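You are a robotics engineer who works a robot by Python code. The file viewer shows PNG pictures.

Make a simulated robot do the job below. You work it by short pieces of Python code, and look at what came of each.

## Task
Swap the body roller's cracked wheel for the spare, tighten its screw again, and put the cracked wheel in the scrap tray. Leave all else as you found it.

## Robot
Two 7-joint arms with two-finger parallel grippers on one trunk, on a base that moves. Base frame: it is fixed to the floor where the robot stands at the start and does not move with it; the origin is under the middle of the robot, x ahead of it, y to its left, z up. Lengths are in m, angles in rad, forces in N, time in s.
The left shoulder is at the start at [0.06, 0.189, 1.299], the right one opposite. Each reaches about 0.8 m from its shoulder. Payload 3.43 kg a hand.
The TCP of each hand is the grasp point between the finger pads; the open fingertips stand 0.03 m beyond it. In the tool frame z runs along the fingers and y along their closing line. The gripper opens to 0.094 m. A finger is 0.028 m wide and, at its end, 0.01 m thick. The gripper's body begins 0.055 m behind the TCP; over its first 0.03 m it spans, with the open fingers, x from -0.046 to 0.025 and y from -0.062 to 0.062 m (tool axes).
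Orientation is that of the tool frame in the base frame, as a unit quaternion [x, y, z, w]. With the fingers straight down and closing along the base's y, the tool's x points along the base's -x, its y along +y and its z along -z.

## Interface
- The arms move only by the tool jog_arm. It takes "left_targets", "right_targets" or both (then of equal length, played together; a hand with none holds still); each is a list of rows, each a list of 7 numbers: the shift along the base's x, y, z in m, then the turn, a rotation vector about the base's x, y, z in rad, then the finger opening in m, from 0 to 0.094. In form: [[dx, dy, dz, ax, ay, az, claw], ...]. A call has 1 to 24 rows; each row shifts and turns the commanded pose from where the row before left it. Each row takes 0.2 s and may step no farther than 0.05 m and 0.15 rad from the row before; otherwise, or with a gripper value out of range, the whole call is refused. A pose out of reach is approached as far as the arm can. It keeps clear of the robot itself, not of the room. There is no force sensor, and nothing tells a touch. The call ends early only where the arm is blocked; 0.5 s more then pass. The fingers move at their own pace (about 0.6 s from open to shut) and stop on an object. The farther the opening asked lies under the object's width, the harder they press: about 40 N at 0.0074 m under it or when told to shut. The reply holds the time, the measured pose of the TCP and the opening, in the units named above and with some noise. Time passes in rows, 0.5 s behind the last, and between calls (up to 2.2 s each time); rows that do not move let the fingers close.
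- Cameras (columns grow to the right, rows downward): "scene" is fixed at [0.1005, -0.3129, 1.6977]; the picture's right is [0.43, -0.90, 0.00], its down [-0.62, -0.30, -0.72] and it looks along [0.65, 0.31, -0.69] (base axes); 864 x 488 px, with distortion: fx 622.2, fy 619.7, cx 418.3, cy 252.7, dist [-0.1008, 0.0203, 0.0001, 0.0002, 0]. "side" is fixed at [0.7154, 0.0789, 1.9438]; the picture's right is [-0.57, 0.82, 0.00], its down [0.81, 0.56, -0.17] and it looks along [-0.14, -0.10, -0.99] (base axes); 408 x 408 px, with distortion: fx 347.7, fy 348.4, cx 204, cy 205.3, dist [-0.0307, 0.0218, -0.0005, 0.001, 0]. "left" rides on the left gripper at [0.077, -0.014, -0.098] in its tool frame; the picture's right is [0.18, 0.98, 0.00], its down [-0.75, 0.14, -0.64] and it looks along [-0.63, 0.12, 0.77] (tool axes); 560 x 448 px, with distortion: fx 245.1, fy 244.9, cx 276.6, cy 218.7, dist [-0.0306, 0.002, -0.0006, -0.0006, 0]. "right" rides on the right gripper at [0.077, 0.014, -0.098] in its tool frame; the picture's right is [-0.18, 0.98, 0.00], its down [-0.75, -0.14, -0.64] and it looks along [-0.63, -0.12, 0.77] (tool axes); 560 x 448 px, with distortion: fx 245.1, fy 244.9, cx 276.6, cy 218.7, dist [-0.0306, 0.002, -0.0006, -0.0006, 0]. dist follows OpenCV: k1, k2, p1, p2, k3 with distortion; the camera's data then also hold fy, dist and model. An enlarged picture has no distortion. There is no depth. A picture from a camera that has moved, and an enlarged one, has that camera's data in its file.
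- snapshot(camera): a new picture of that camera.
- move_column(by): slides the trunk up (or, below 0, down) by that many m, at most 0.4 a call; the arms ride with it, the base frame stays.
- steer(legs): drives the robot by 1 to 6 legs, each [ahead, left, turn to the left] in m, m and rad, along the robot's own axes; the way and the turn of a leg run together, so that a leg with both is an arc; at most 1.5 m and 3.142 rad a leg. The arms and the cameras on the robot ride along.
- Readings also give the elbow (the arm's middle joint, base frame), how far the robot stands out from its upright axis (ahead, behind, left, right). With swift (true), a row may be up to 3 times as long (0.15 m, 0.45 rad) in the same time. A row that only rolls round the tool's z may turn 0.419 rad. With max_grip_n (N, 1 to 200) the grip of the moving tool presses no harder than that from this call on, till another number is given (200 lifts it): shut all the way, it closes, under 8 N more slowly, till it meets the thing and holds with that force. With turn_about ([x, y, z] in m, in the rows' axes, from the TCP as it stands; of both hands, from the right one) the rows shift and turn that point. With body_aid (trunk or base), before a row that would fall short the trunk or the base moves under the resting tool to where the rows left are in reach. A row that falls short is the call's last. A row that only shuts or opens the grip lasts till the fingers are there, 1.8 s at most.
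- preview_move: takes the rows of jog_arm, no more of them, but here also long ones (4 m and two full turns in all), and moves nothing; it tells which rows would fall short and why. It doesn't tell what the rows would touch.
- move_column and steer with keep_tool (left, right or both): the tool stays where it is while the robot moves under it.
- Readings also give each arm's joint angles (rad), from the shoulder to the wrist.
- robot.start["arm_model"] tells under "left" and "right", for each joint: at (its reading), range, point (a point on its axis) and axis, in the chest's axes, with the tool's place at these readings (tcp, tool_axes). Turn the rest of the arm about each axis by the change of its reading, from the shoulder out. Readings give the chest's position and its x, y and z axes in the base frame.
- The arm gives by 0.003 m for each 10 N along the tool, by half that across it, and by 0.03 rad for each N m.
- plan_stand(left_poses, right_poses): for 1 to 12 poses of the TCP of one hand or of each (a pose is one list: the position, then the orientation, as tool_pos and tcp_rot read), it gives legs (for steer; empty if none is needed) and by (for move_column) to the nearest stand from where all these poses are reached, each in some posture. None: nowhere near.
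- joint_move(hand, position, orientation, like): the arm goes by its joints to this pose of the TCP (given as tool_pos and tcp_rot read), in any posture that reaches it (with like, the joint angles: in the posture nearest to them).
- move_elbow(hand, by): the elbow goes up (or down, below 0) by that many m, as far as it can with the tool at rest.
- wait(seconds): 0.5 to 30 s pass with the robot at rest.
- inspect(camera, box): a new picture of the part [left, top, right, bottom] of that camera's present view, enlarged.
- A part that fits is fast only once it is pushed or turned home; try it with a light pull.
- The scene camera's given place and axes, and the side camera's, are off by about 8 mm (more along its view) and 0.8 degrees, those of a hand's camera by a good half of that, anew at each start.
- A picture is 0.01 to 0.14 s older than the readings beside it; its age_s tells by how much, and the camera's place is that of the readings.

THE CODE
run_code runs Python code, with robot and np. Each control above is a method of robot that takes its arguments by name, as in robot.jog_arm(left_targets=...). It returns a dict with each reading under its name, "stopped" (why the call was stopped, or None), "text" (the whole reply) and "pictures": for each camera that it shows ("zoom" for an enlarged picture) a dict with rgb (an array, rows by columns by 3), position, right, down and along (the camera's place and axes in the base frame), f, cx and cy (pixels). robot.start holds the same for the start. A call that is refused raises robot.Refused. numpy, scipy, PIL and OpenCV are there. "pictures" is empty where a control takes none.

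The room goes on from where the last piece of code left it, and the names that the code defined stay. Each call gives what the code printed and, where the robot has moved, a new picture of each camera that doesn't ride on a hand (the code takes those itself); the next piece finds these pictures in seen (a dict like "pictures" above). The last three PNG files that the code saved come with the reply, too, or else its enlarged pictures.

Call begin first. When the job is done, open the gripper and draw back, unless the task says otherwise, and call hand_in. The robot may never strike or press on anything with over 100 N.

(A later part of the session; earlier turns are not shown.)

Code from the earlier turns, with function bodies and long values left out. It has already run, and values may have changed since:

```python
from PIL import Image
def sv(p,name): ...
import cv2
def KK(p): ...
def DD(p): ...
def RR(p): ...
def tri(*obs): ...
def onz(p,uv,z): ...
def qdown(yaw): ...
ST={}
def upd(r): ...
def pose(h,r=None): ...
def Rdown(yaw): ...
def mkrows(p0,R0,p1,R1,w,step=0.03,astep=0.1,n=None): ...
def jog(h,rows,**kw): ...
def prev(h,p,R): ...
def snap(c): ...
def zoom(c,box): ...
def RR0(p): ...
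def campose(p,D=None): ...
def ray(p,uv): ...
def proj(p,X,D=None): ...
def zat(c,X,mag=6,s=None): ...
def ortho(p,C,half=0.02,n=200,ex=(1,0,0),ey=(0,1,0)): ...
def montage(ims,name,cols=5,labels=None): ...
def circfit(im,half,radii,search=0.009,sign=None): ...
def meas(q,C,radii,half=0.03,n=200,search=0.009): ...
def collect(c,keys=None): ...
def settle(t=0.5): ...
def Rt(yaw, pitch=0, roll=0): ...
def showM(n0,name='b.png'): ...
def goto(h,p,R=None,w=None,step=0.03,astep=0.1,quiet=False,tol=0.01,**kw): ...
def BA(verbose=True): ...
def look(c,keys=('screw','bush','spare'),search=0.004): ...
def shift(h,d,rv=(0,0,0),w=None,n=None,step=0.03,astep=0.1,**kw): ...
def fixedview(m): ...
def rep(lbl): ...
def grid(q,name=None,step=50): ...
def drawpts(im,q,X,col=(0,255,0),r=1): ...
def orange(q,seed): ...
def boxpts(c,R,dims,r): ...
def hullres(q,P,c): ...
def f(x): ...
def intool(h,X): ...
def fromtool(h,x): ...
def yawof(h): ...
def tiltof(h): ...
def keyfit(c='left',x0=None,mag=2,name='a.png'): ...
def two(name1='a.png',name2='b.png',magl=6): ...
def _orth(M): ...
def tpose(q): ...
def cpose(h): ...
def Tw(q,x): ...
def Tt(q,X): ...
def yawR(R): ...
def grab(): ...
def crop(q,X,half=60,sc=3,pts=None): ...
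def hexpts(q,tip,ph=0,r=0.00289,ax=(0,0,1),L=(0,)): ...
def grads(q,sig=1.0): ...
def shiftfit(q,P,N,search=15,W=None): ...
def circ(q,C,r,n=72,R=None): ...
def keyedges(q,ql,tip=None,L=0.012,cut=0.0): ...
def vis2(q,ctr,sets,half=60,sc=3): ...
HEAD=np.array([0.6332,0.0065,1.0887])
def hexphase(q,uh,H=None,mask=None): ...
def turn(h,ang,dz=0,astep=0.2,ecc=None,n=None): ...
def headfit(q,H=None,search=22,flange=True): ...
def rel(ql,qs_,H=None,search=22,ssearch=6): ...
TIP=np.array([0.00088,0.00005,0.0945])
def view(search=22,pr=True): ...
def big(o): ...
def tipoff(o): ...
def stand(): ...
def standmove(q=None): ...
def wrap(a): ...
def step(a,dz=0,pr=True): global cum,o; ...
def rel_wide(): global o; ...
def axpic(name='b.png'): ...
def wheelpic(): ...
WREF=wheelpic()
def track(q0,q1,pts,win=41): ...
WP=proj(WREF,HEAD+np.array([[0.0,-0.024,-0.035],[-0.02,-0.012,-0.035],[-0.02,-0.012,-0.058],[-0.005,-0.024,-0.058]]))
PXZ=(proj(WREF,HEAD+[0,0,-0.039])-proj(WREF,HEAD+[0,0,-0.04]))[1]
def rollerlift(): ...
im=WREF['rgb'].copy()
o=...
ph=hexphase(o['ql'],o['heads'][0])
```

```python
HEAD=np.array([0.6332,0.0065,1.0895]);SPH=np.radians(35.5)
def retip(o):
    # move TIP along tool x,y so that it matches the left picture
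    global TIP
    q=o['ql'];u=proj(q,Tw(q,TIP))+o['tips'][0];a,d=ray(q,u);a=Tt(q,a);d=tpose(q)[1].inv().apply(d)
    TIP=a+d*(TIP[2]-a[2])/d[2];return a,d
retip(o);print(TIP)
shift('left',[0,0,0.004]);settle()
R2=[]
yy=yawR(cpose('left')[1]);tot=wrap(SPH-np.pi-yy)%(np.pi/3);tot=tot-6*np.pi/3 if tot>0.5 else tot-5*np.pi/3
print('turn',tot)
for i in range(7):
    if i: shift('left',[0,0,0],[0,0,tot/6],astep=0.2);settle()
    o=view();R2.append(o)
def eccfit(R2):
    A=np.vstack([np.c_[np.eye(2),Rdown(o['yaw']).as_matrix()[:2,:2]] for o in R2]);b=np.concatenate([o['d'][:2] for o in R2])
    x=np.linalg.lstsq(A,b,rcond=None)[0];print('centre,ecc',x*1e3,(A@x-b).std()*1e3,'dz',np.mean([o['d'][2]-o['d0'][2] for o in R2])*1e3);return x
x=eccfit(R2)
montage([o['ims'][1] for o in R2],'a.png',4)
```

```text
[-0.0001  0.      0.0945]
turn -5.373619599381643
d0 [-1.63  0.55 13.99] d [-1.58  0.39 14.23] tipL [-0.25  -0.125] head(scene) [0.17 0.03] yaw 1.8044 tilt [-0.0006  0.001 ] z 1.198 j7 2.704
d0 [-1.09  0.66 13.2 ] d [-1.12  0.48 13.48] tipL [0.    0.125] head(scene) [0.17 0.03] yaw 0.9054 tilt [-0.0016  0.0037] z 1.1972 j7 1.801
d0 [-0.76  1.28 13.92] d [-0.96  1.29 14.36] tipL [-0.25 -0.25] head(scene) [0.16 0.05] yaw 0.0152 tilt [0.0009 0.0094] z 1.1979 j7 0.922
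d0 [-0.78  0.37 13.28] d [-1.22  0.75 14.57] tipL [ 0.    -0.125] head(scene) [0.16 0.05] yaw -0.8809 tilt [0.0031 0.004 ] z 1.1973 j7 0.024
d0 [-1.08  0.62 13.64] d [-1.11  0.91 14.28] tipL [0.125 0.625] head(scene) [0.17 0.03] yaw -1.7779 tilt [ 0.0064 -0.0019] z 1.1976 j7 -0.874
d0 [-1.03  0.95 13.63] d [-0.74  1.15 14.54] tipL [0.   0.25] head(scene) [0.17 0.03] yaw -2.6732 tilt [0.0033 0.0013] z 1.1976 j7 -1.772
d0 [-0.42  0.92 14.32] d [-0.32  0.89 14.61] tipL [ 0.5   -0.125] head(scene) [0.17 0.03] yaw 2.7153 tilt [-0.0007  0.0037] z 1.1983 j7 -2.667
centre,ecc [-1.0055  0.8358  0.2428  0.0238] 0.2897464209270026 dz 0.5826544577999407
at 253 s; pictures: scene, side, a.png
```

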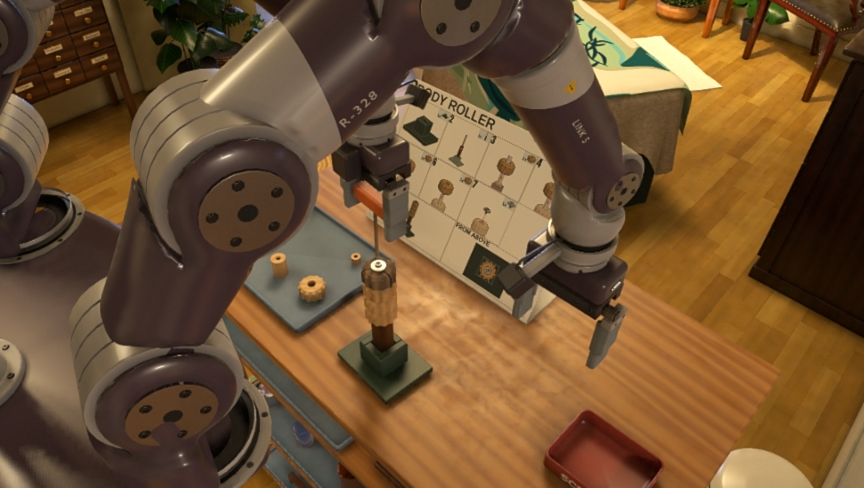

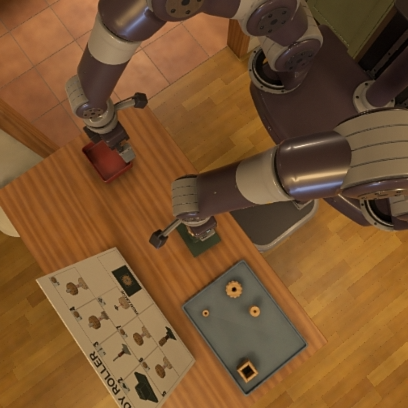

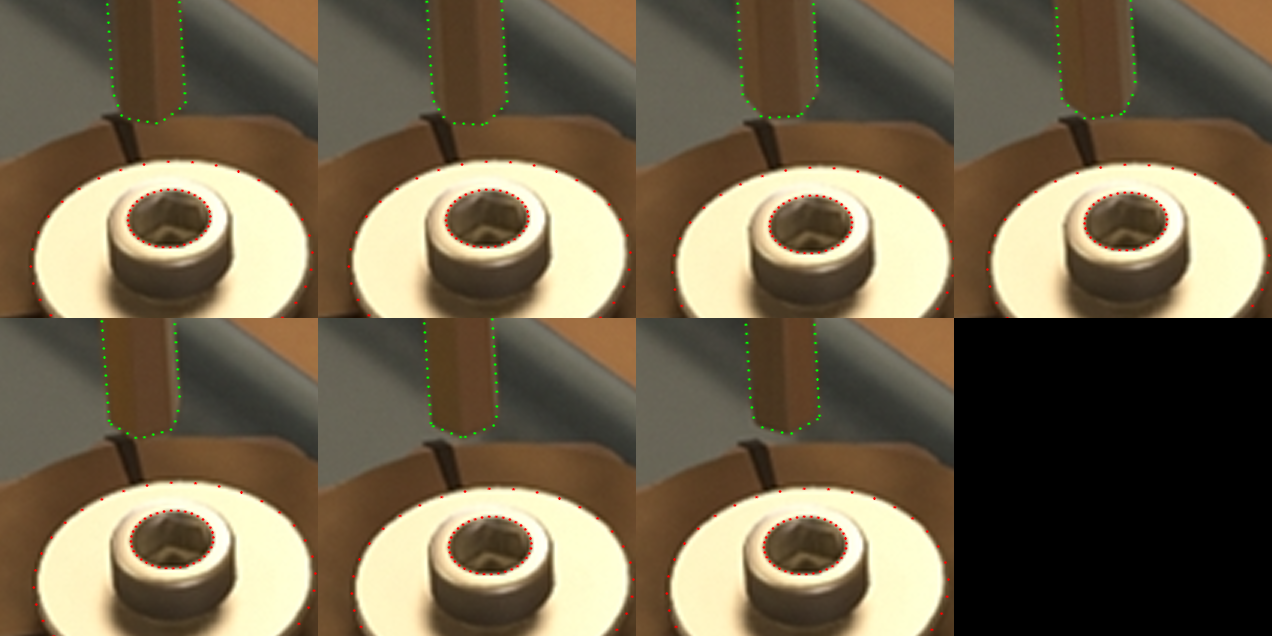

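```python
TIP=np.array([0.00015,0.0,0.0939]);ECC=np.array([0.00022,0,0])
def insert(press=0.0038):
    global o
    o=view(pr=False)
    for zt in(0.004,0.0015):
        shift('left',[-o['d0'][0],-o['d0'][1],zt-o['d0'][2]]);settle();o=view(pr=False)
    for k in range(6):
        if np.linalg.norm(o['d0'][:2])<0.00045:break
        shift('left',[-0.8*o['d0'][0],-0.8*o['d0'][1],0]);settle();o=view(pr=False)
    print('pre-insert d0',np.round(o['d0']*1e3,2),'tipL',o['tips'][0],'tries',k)
    if np.linalg.norm(o['d0'][:2])>0.0007: raise RuntimeError('not centred')
    shift('left',[0,0,-o['d0'][2]-press],n=3);settle();o=view(pr=False)
    dep=tipoff(o);print('inserted: depth',dep,'z',np.round(o['d0'][2]*1e3,2),'head',np.round(o['hs'][:2]*1e3,2))
    return dep[0]
def extract(back):
    global o,WREF
    turn('left',back);settle();WREF=wheelpic()
    for i in range(4):
        shift('left',[0,0,[0.003,0.002,0.003,0.006][i]]);settle();rl=rollerlift();o=view(pr=False)
        if np.median(rl)>1.5 or (i>=2 and tipoff(o)[0]>1):
            print('something came along',rl,tipoff(o),o['hs']);return False
    ph=hexphase(o['ql'],o['heads'][0])
    print('out: d',np.round(o['d']*1e3,2),'d0',np.round(o['d0']*1e3,2),'tipL',o['tips'][0],'head',np.round(o['hs'][:2]*1e3,2),'socket phase',np.degrees(ph[:2]),'key phase',np.degrees((o['yaw']+np.pi)%(np.pi/3)))
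    o['ph']=ph
    return True
def headz():
    # screw head height from the scene picture, taking it to be on the roller's axis
    global HEAD
    q=zat('scene',HEAD,6);uh,_,_=headfit(q,HEAD,25);a,d=ray(q,uh)
    t=((HEAD-a)[:2]@d[:2])/(d[:2]@d[:2]);X=a+t*d;HEAD=np.array([HEAD[0],HEAD[1],X[2]]);return X
dep=insert();ims=big(o)
if dep>2:
    y0=o['yaw'];cum=0
    for a in(0.5,1.65,1.65,1.65):
        lag,sa=step(a,dz=a/6283)
        if abs(sa)>3 or abs(lag)>0.04:break
    ims+=big(o)
    if extract(-0.2): ims+=o['ims'];print(headz())
montage(ims,'a.png',2)
```

```text
pre-insert d0 [-0.39  0.15 -0.78] tipL [-0.125 -0.125] tries 1
inserted: depth [2.4  0.05] z -2.36 head [0.27 0.98]
0.5 lag 0.0012 j7 -2.175 w 0.0778 depth [ 2.48 -0.  ] head [-0.09  0.95] stand 0.02 [ 0.01 -0.01] z 1.1808
2.15 lag -0.0015 j7 -0.518 w 0.0778 depth [2.65 0.15] head [-0.44  1.49] stand 0.02 [ 0.01 -0.01] z 1.1814
3.8 lag 0.0012 j7 1.122 w 0.0778 depth [ 3.38 -0.02] head [-0.67  1.37] stand 0.02 [ 0.01 -0.01] z 1.1816
5.45 lag 0.0019 j7 2.773 w 0.0778 depth [ 3.23 -0.04] head [-0.52  0.88] stand 0.01 [ 0.01 -0.01] z 1.1812
out: d [-2.3   0.99 10.02] d0 [-2.18  0.53 11.53] tipL [-0.25   1.875] head [0.89 0.39] socket phase [36.9011 38.    ] key phase 36.14299921623784
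[0.6333 0.0064 1.0905]
at 273 s; pictures: scene, side, a.png
```

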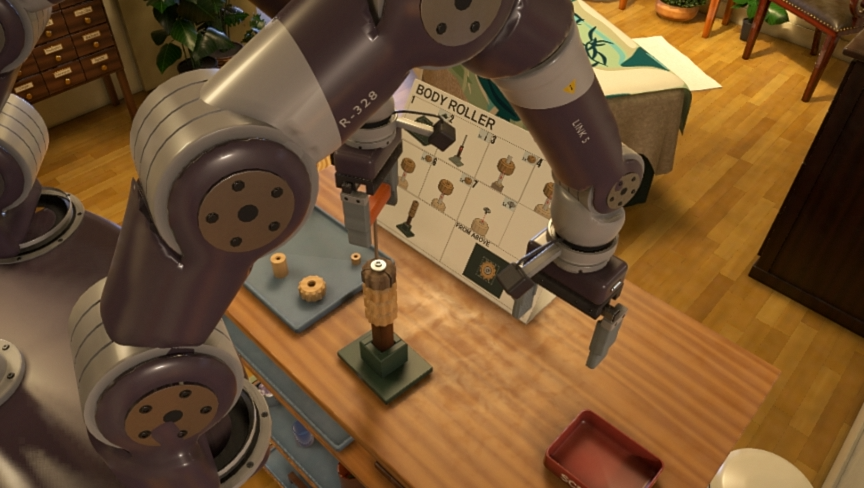

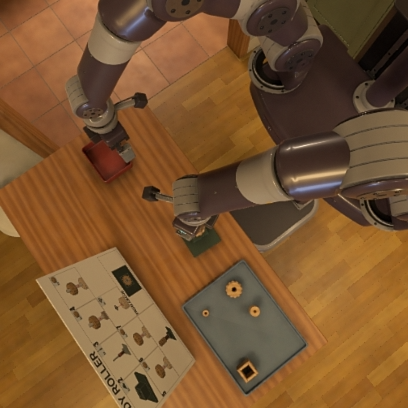

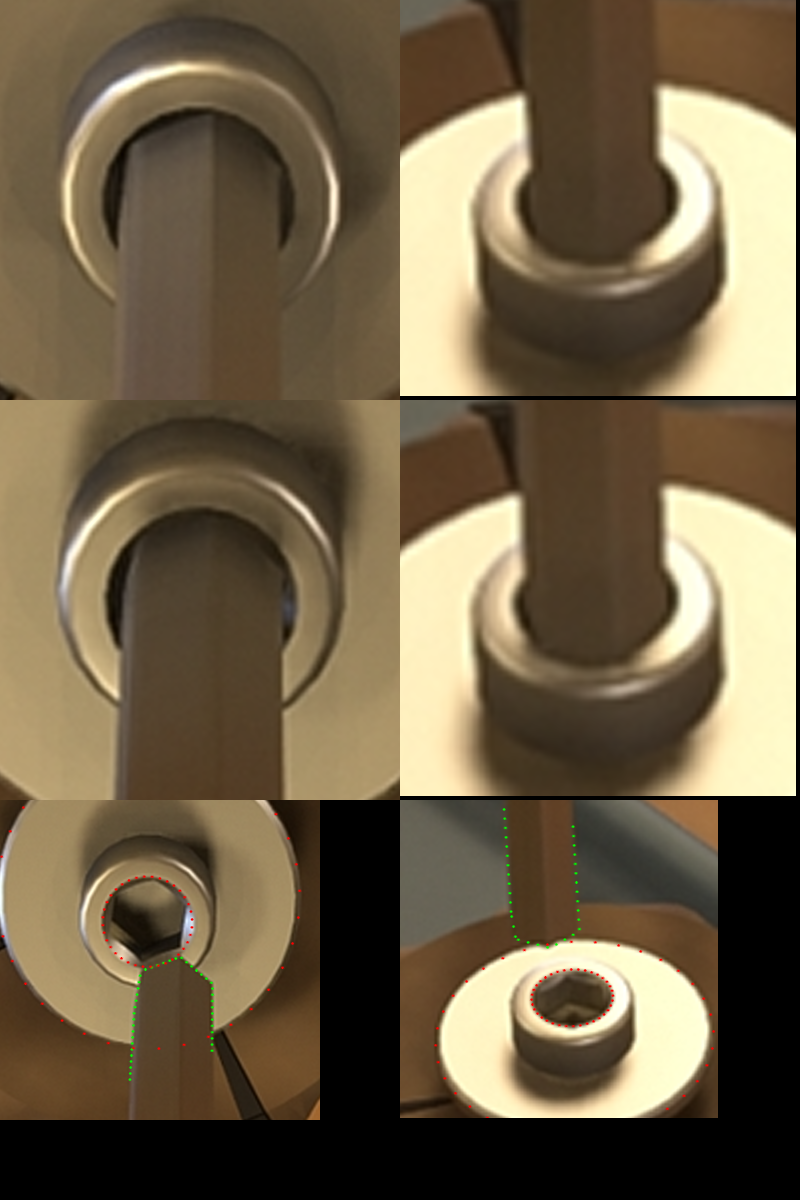

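```python
def insert(press=0.0040):
    global o
    o=view(pr=False)
    for zt in(0.006,0.003):
        shift('left',[-o['d0'][0],-o['d0'][1],zt-o['d0'][2]]);settle();o=view(pr=False)
    for k in range(6):
        if np.linalg.norm(o['d0'][:2])<0.0004:break
        shift('left',[-0.8*o['d0'][0],-0.8*o['d0'][1],0]);settle();o=view(pr=False)
    print('pre-insert d0',np.round(o['d0']*1e3,2),'d',np.round(o['d']*1e3,2),'tipL',o['tips'][0],'tries',k)
    if np.linalg.norm(o['d0'][:2])>0.0007: raise RuntimeError('not centred')
    shift('left',[0,0,-o['d0'][2]-press],n=4);settle();o=view(pr=False)
    dep=tipoff(o);print('inserted: depth',dep,'z',np.round(o['d0'][2]*1e3,2),'head',np.round(o['hs'][:2]*1e3,2))
    return dep[0]
def rewind(ph,sgn=-1,lim=2.9):
    # turn the wrist in the air to the farthest angle in direction sgn at which the key matches the socket
    yy=yawR(cpose('left')[1]);j7=ST['left_joint angles'][6]
    t=wrap(6*(ph-np.pi-yy))/6
    while abs(j7+t+sgn*np.pi/3)<=lim: t+=sgn*np.pi/3
    if abs(j7+t)>lim: t-=sgn*np.pi/3
    turn('left',t,astep=0.3);settle();return t
def unscrew_cycle():
    global y0,cum
    retip(o);print('TIP',TIP,'rewind',rewind(o['ph'][0]),ST['left_joint angles'])
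    dep=insert();ims=big(o)
    if dep>2:
        y0=o['yaw'];cum=0;tot=2.88-ST['left_joint angles'][6]
        for a in [tot/3]*3:
            lag,sa=step(a,dz=a/6283)
            if abs(sa)>3 or abs(lag)>0.04:break
        ims+=big(o)
        if extract(-0.2): print(headz())
        ims+=o['ims']
    montage(ims,'a.png',2);sv(o['qs'],'b.png')
unscrew_cycle()
```

```text
TIP [-0.0001  0.      0.0939] rewind -5.222755702503759 [-0.571, 0.4, 0.393, 1.602, 0.0, 0.744, -2.644]
pre-insert d0 [ 0.3  -0.17  1.58] d [ 0.28 -0.16  1.52] tipL [ 0.625 -1.875] tries 2
inserted: depth [ 2.4  -0.08] z -1.3 head [ 0.44 -0.62]
1.841 lag -0.0009 j7 -0.799 w 0.0778 depth [ 2.73 -0.01] head [ 0.34 -0.22] stand 0.02 [ 0.01 -0.01] z 1.1808
3.681 lag -0.0016 j7 1.037 w 0.0778 depth [2.85 0.05] head [0.39 0.05] stand 0.01 [ 0.02 -0.  ] z 1.1816
5.522 lag 0.0 j7 2.873 w 0.0778 depth [ 3.79 -0.02] head [ 0.89 -0.29] stand 0.02 [ 0.02 -0.01] z 1.183
out: d [-0.96 -0.71  8.16] d0 [-0.85 -0.96  9.08] tipL [-0.5  4.5] head [0.65 0.39] socket phase [39.9684 43.    ] key phase 42.12475470718269
[0.6332 0.0065 1.0913]
at 297 s; pictures: scene, side, a.png, b.png
```

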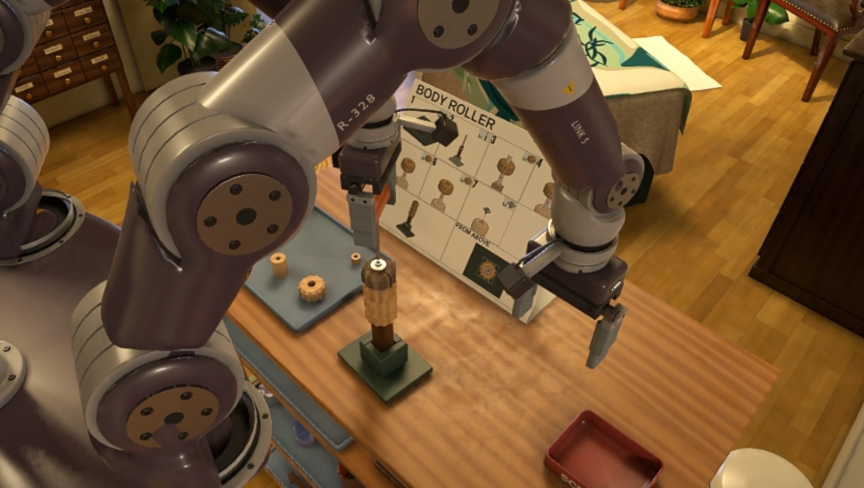

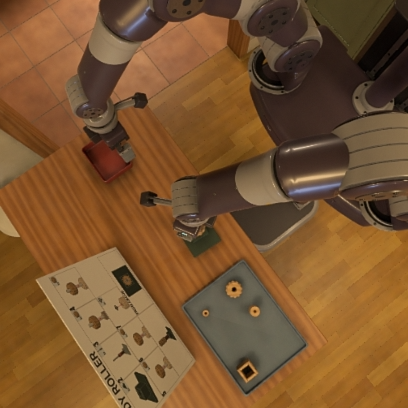

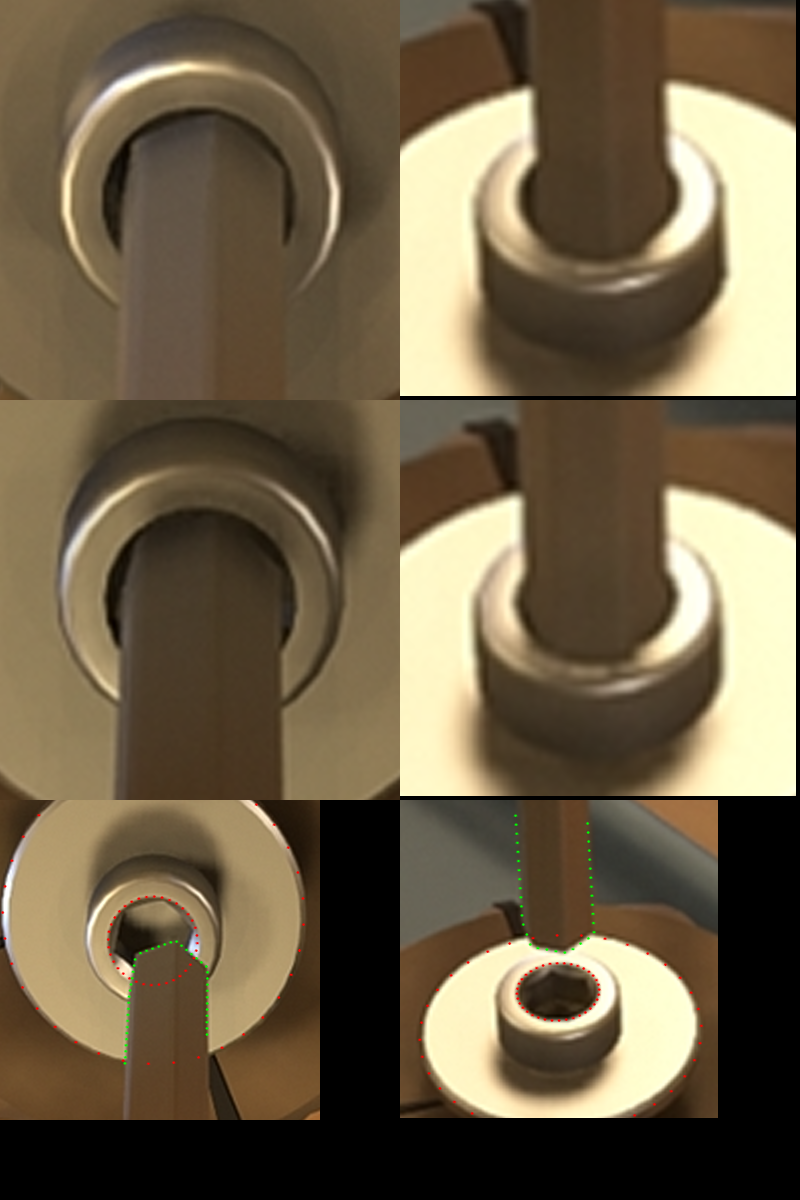

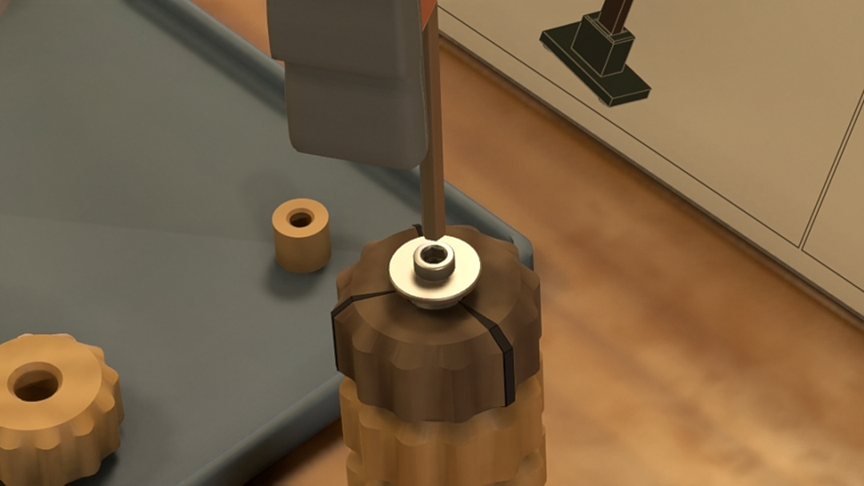

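```python
unscrew_cycle()
```

```text
TIP [-0.0008  0.      0.0939] rewind -5.273623247412289 [-0.571, 0.387, 0.415, 1.581, -0.002, 0.75, -2.595]
pre-insert d0 [-0.1   0.33  4.12] d [-0.02  0.28  4.3 ] tipL [-0.625 -2.   ] tries 3
inserted: depth [1.83 0.01] z -2.11 head [-0.99 -0.77]
at 308 s; pictures: scene, side, a.png, b.png
```

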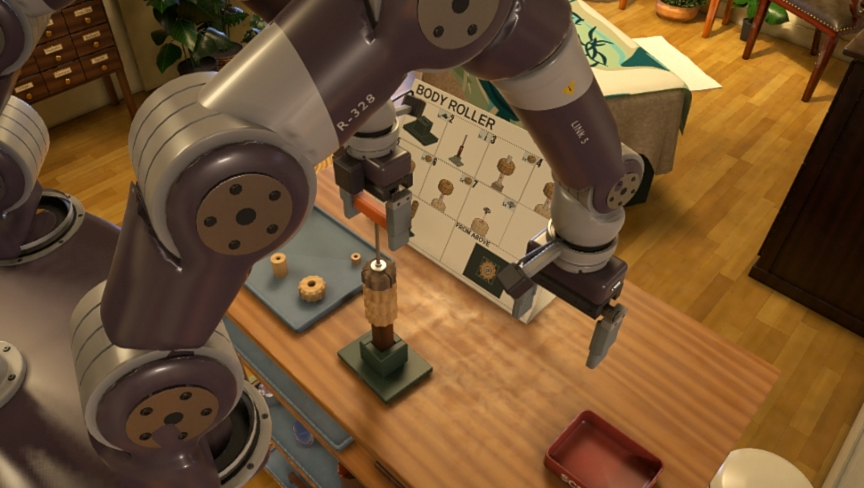

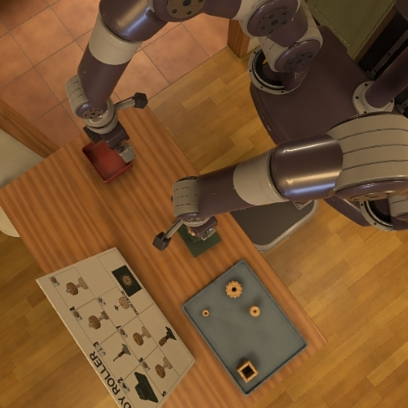

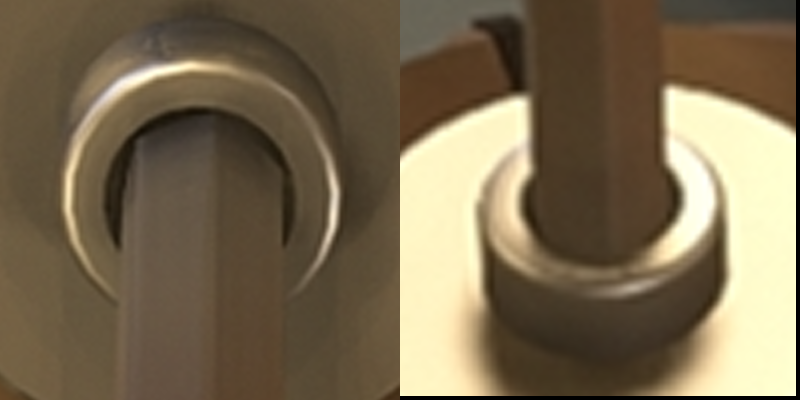

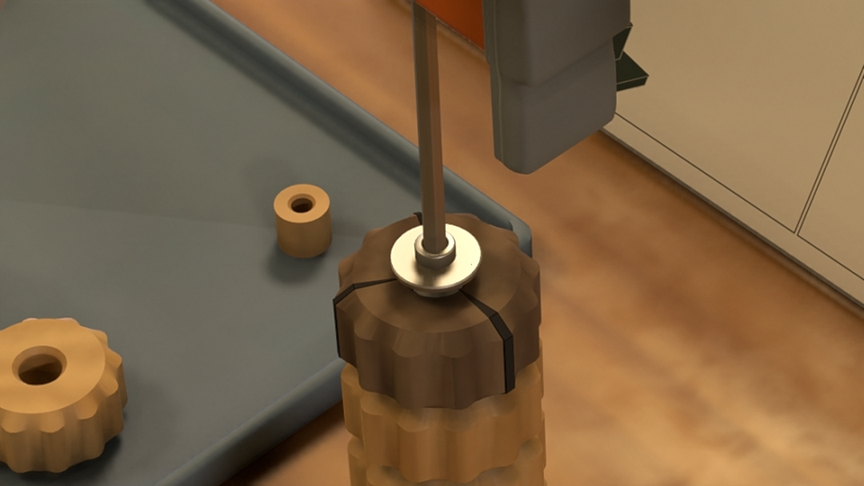

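```python
TIP=np.array([-0.0005,0,0.0939]);ECC=np.array([-0.0003,0,0])
shift('left',[0.0007,0.0004,0]);settle();o=view();print(tipoff(o))
ims=big(o)
y0=o['yaw'];cum=0;tot=2.88-ST['left_joint angles'][6]
for a in [tot/5]*5:
    lag,sa=step(a,dz=a/6283)
    if abs(sa)>3 or abs(lag)>0.04:break
ims+=big(o)
if extract(-0.2): print(headz())
ims+=o['ims']
montage(ims,'a.png',2);sv(o['qs'],'b.png')
```

```text
d0 [-0.69  0.02 -3.64] d [-0.28 -0.09 -2.59] tipL [0.75  1.375] head(scene) [-0.24 -0.09] yaw 2.7923 tilt [ 0.0026 -0.0038] z 1.1815 j7 -2.592
[ 2.39 -0.01]
1.094 lag 0.0016 j7 -1.496 w 0.0778 depth [2.54 0.1 ] head [-0.13  0.26] stand 0.02 [ 0.01 -0.02] z 1.1838
2.189 lag 0.0034 j7 -0.412 w 0.0778 depth [3.41 0.03] head [-0.03  0.25] stand 0.02 [ 0.01 -0.02] z 1.1825
3.283 lag 0.0047 j7 0.688 w 0.0778 depth [4.13 0.03] head [0.19 0.47] stand 0.02 [ 0.01 -0.01] z 1.1834
4.378 lag 0.0023 j7 1.775 w 0.0778 depth [ 4.44 -0.03] head [0.15 0.65] stand 0.02 [ 0.01 -0.02] z 1.1841
5.472 lag 0.0031 j7 2.869 w 0.0778 depth [ 4.09 -0.01] head [0.52 0.55] stand 0.02 [ 0.01 -0.01] z 1.1828
out: d [-1.29  0.98  7.96] d0 [-1.29  1.01  8.01] tipL [-0.125  3.25 ] head [0.75 0.28] socket phase [40.0709 42.    ] key phase 41.82894307213255
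[0.6333 0.0064 1.0921]
at 325 s; pictures: scene, side, a.png, b.png
```

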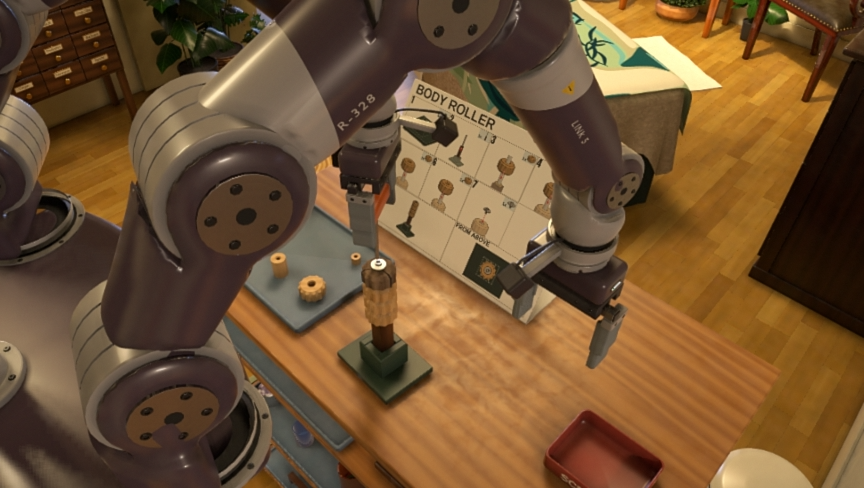

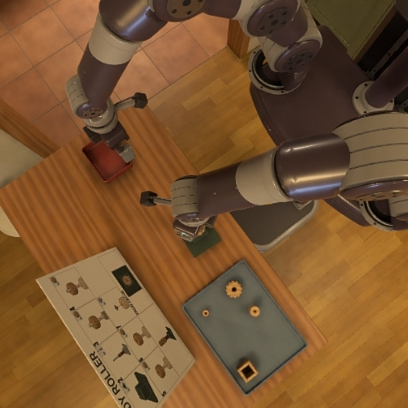

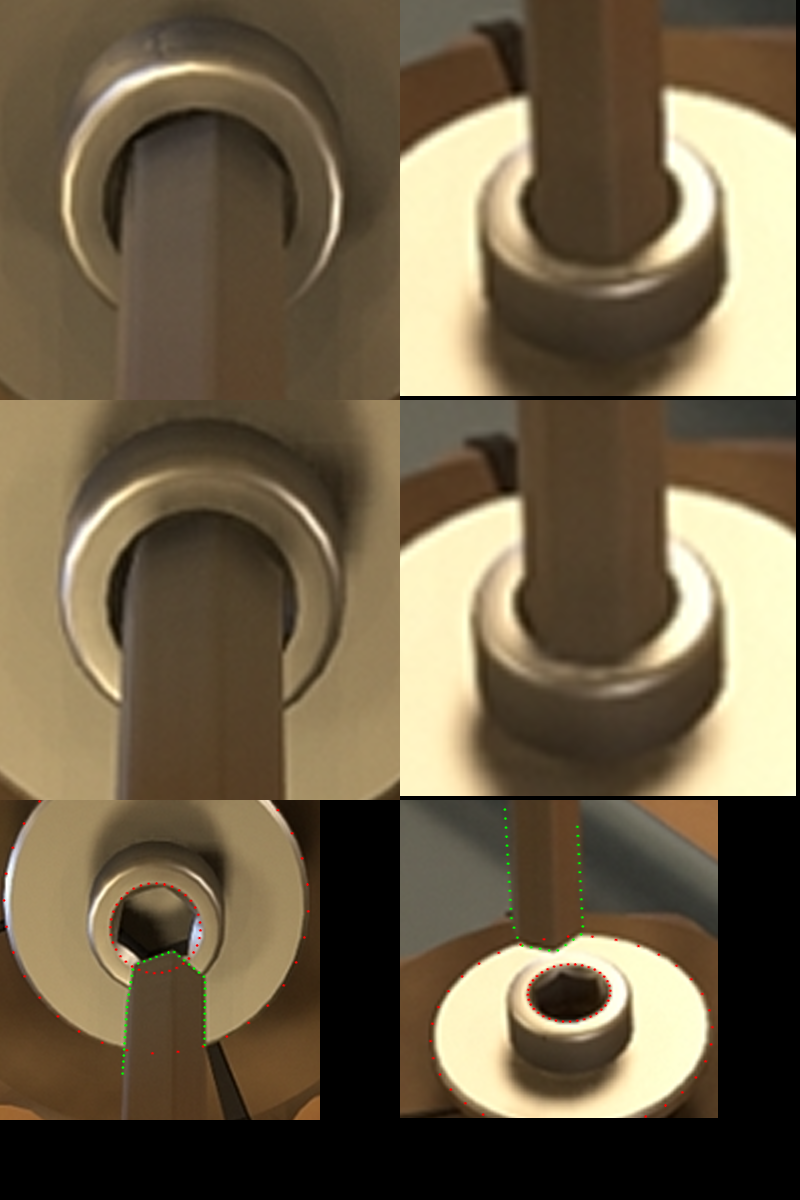

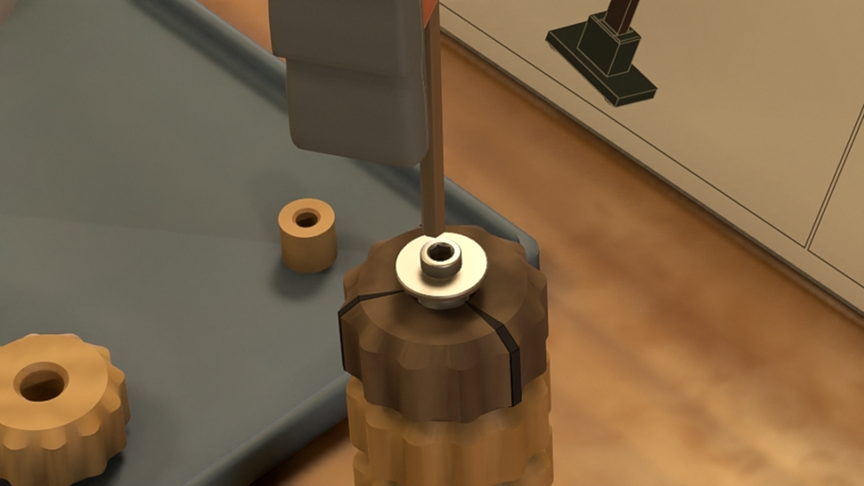

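```python
def unscrew_cycle(nst=5):
    global y0,cum,o,ECC
    shift('left',[0,0,0.005]);t=rewind(o['ph'][0]);o=view(pr=False);retip(o);ECC=np.array([TIP[0],0,0])*0.8
    print('TIP',TIP,'rewind',t,'dz',(o['d'][2]-o['d0'][2])*1e3,ST['left_joint angles'])
    axpic('c.png')
    dep=insert();ims=big(o)
    if dep>1.8:
        if np.linalg.norm(o['hs'][:2])>0.0008:
            shift('left',[-0.6*o['hs'][0],-0.6*o['hs'][1],0]);settle();o=view(pr=False)
        y0=o['yaw'];cum=0;tot=2.88-ST['left_joint angles'][6]
        for a in [tot/nst]*nst:
            lag,sa=step(a,dz=a/6283)
            if abs(sa)>3 or abs(lag)>0.04:break
        ims+=big(o)
        if extract(-0.2): print(headz())
        ims+=o['ims']
    montage(ims,'a.png',2);sv(o['qs'],'b.png')
unscrew_cycle()
```

```text
TIP [-0.0007  0.      0.0939] rewind -5.267489045578111 dz -0.36451124791048173 [-0.569, 0.365, 0.433, 1.571, 0.0, 0.766, -2.594]
pre-insert d0 [0.11 0.12 1.93] d [-0.11  0.14  1.31] tipL [ 0.625 -0.875] tries 3
inserted: depth [2.5  0.15] z -2.78 head [-0.17 -0.99]
1.094 lag 0.008 j7 -1.497 w 0.0778 depth [2.82 0.05] head [0.04 0.12] stand 0.02 [ 0.01 -0.01] z 1.183
2.188 lag 0.0007 j7 -0.4 w 0.0778 depth [ 3.64 -0.  ] head [-0.02  0.42] stand 0.02 [ 0.01 -0.02] z 1.1846
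3.282 lag 0.0077 j7 0.691 w 0.0778 depth [ 4.58 -0.04] head [-0.31  0.06] stand 0.02 [ 0.01 -0.01] z 1.1838
4.376 lag 0.0095 j7 1.778 w 0.0778 depth [ 4.87 -0.17] head [0.08 0.61] stand 0.03 [ 0.02 -0.01] z 1.1847
5.47 lag 0.0063 j7 2.876 w 0.0778 depth [ 5.04 -0.13] head [0.31 0.44] stand 0.03 [ 0.01 -0.02] z 1.1841
out: d [-1.17  0.89  9.15] d0 [-1.    0.44 10.63] tipL [-0.75  6.5 ] head [0.63 0.34] socket phase [42.3256 44.    ] key phase 42.15321788249166
[0.6332 0.0065 1.0929]
at 353 s; pictures: scene, side, c.png, a.png, b.png
```

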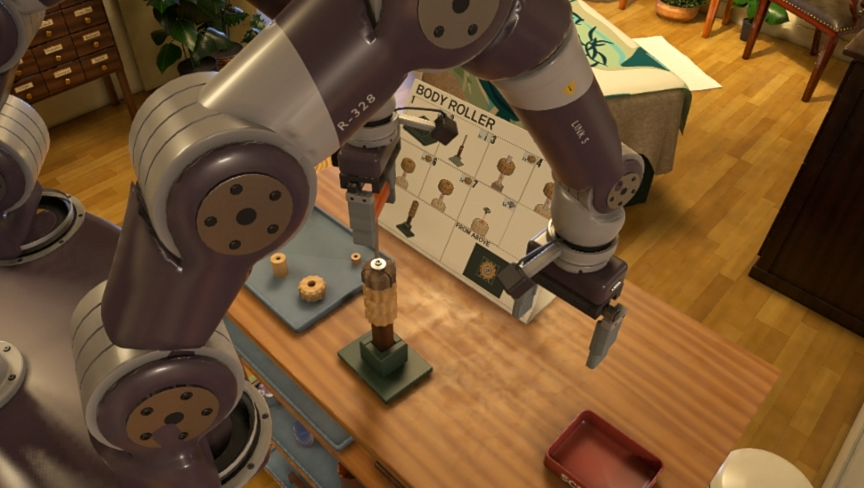

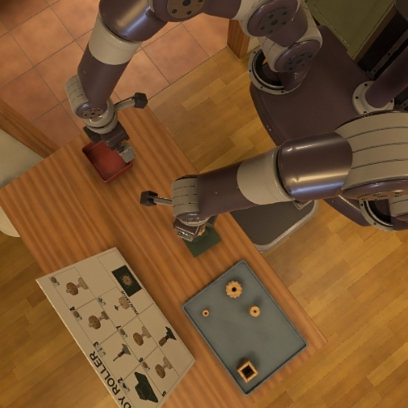

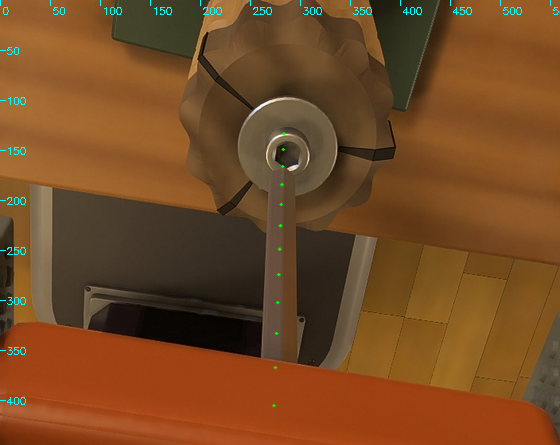

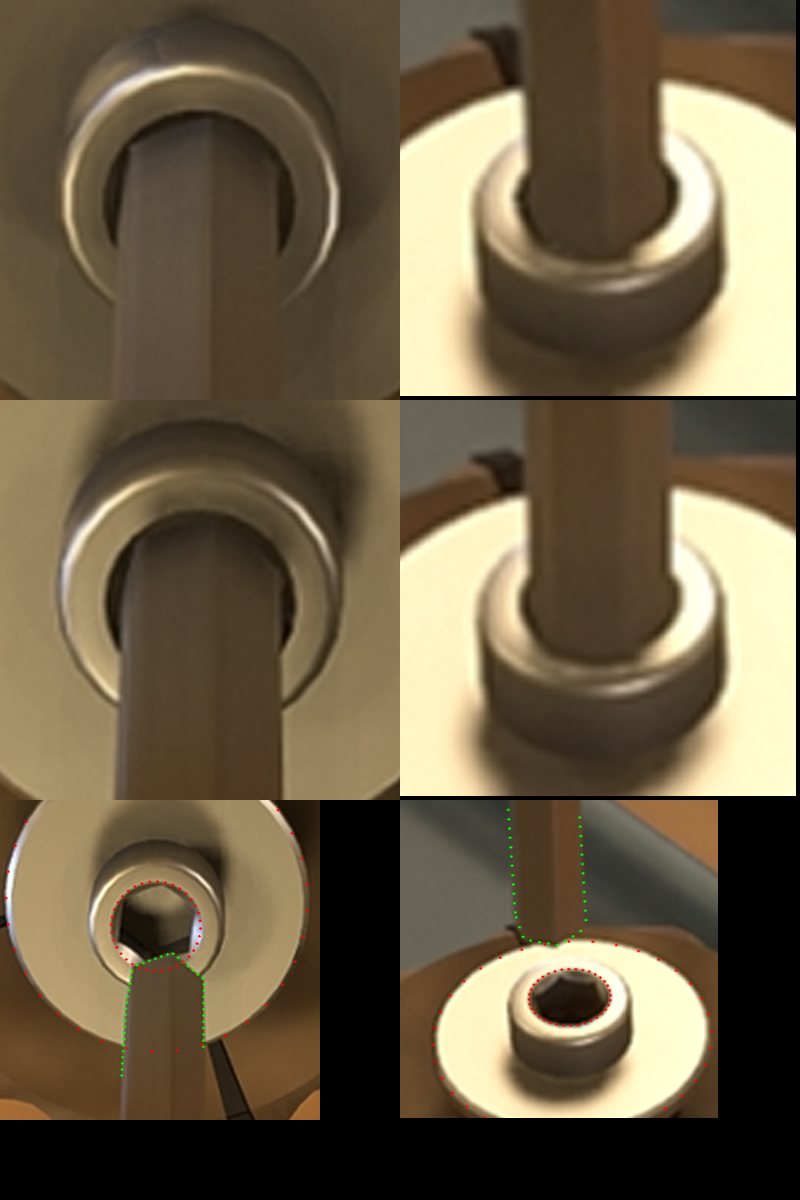

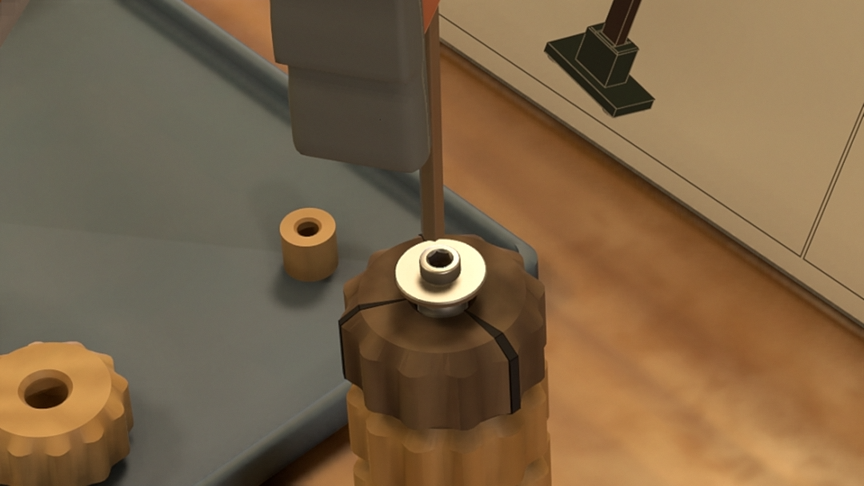

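```python
def unscrew_cycle(nst=5,ff=(0.0008,-0.0005)):
    global y0,cum,o,ECC
    shift('left',[0,0,0.005]);t=rewind(o['ph'][0]);o=view(pr=False);retip(o);o=view(pr=False);retip(o);ECC=np.array([TIP[0],0,0])*0.8
    print('TIP',TIP,'rewind',t,'dz',(o['d'][2]-o['d0'][2])*1e3,ST['left_joint angles'])
    axpic('c.png')
    dep=insert();ims=big(o)
    if dep>1.8:
        if np.linalg.norm(o['hs'][:2])>0.0008:
            shift('left',[-0.6*o['hs'][0],-0.6*o['hs'][1],0]);settle();o=view(pr=False)
        y0=o['yaw'];cum=0;tot=2.88-ST['left_joint angles'][6]
        for i,a in enumerate([tot/nst]*nst):
            if i in(1,2):shift('left',[ff[0]/2,ff[1]/2,0])
            lag,sa=step(a,dz=a/6283)
            if abs(sa)>3 or abs(lag)>0.04:break
        ims+=big(o)
        if extract(-0.2): print(headz())
        ims+=o['ims']
    montage(ims,'a.png',2);sv(o['qs'],'b.png')
unscrew_cycle()
```

```text
TIP [-0.0013  0.      0.0939] rewind -5.2315596804917455 dz -0.31002001437552273 [-0.571, 0.361, 0.443, 1.555, -0.003, 0.775, -2.55]
pre-insert d0 [ 0.17 -0.06  3.76] d [ 0.21 -0.06  3.88] tipL [ 1.125 -0.375] tries 0
inserted: depth [2.76 0.1 ] z -2.49 head [ 0.94 -0.12]
1.086 lag 0.0022 j7 -1.464 w 0.0778 depth [3.46 0.04] head [-0.17  0.44] stand 0.02 [ 0.01 -0.01] z 1.1837
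2.173 lag 0.0019 j7 -0.377 w 0.0778 depth [ 4.1  -0.02] head [0.41 0.12] stand 0.03 [ 0.02 -0.01] z 1.1845
3.259 lag 0.0052 j7 0.698 w 0.0778 depth [ 4.32 -0.02] head [0.51 0.38] stand 0.03 [ 0.01 -0.02] z 1.1837
4.346 lag 0.0012 j7 1.789 w 0.0778 depth [ 4.05 -0.03] head [0.41 0.49] stand 0.03 [ 0.01 -0.01] z 1.1849
5.432 lag 0.0063 j7 2.875 w 0.0778 depth [ 4.23 -0.05] head [0.28 0.48] stand 0.03 [ 0.01 -0.01] z 1.1849
out: d [-0.4   0.22  8.57] d0 [-0.29 -0.04  9.59] tipL [-0.25  4.5 ] head [1.12 0.57] socket phase [41.1725 46.    ] key phase 41.917311847503896
[0.6332 0.0064 1.0941]
at 379 s; pictures: scene, side, c.png, a.png, b.png
```

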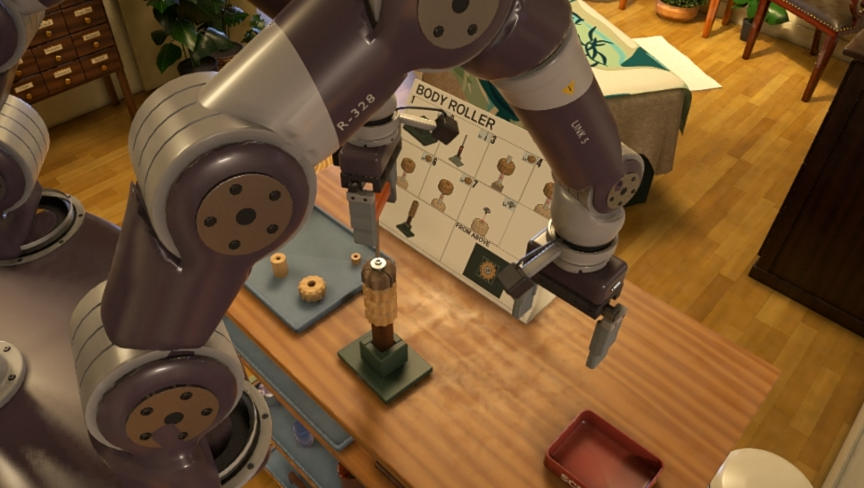

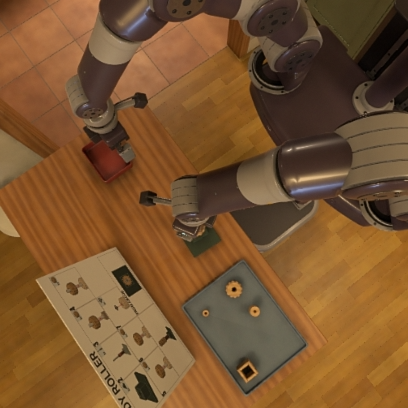

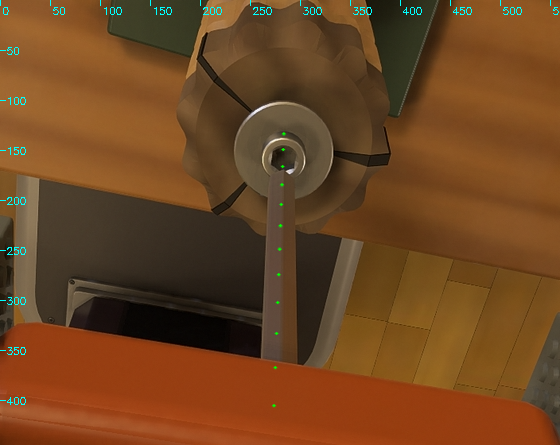

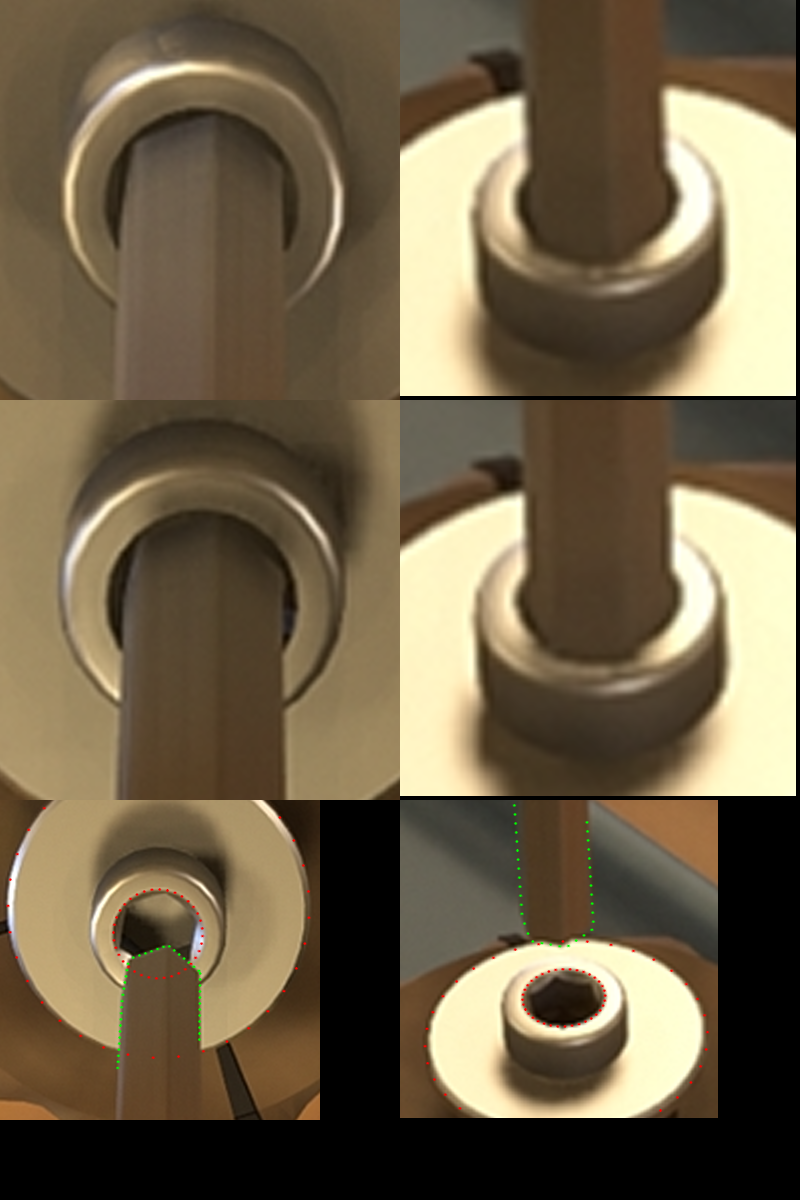

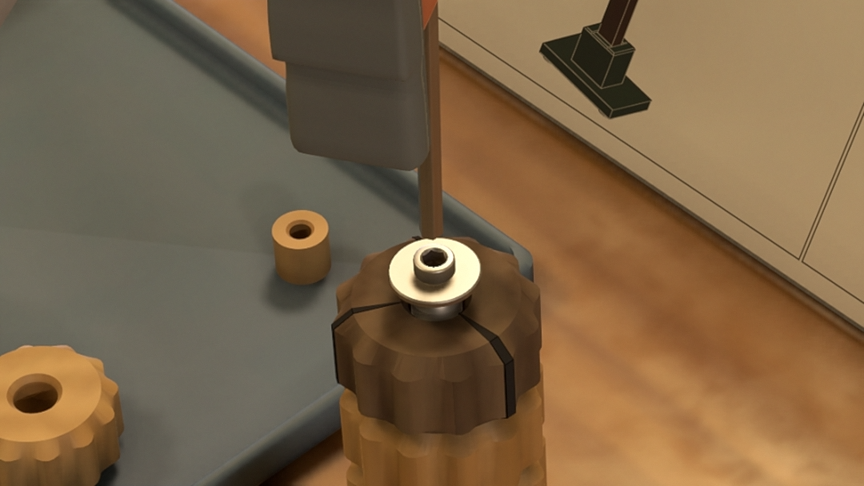

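```python
unscrew_cycle()
```

```text
TIP [-0.      0.0012  0.0939] rewind -5.2495182500354876 dz -0.17567972212084726 [-0.571, 0.356, 0.449, 1.55, -0.002, 0.782, -2.571]
pre-insert d0 [2.68 0.04 2.43] d [2.27 0.28 1.55] tipL [-8.625 -3.625] tries 5
Traceback (most recent call last):
  File "code50", line 1, in <module>
    unscrew_cycle()
    ~~~~~~~~~~~~~^^
  File "code49", line 7, in unscrew_cycle
    dep=insert();ims=big(o)
  File "code45", line 11, in insert
    if np.linalg.norm(o['d0'][:2])>0.0007: raise RuntimeError('not centred')
                                           ^^^^^^^^^^^^^^^^^^^^^^^^^^^^^^^^^
RuntimeError: not centred
at 392 s; pictures: scene, side, c.png
```

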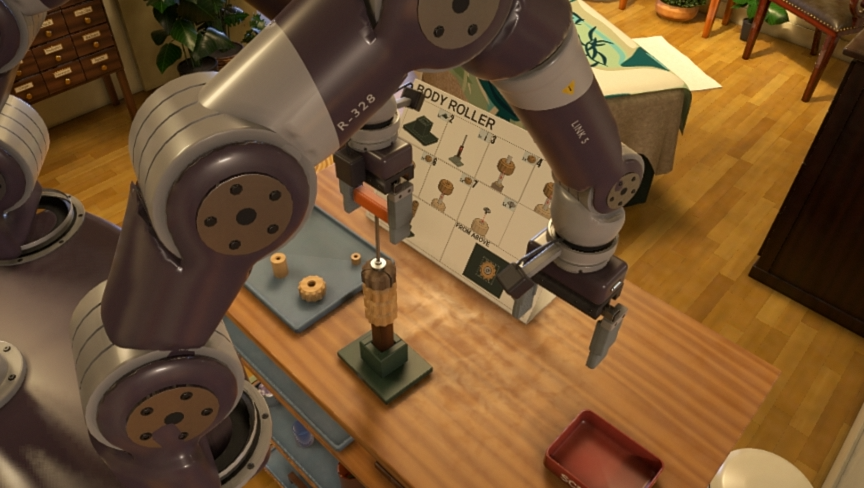

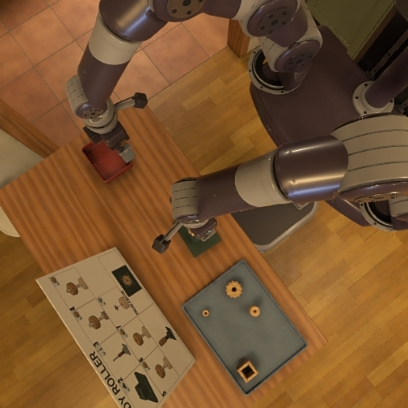

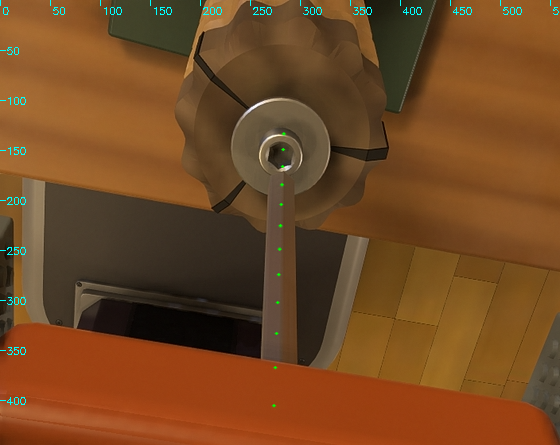

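```python
TIP=np.array([-0.0018,0,0.0939]);ECC=np.array([-0.0014,0,0])
ims=list(view()['ims'])
shift('left',[0,0,0.006]);settle();o=view();ims+=o['ims']
montage(ims,'a.png',2)
```

```text
d0 [0.97 0.36 2.43] d [1.11 0.31 2.73] tipL [ 1.25 -2.5 ] head(scene) [-0.01 -0.07] yaw 2.817 tilt [ 0.0018 -0.0013] z 1.1904 j7 -2.573
d0 [1.25 0.31 9.37] d [1.11 0.29 8.96] tipL [ 1.25 -2.25] head(scene) [-0.05 -0.09] yaw 2.8166 tilt [ 0.0011 -0.0026] z 1.1974 j7 -2.573
at 393 s; pictures: scene, side, a.png
```

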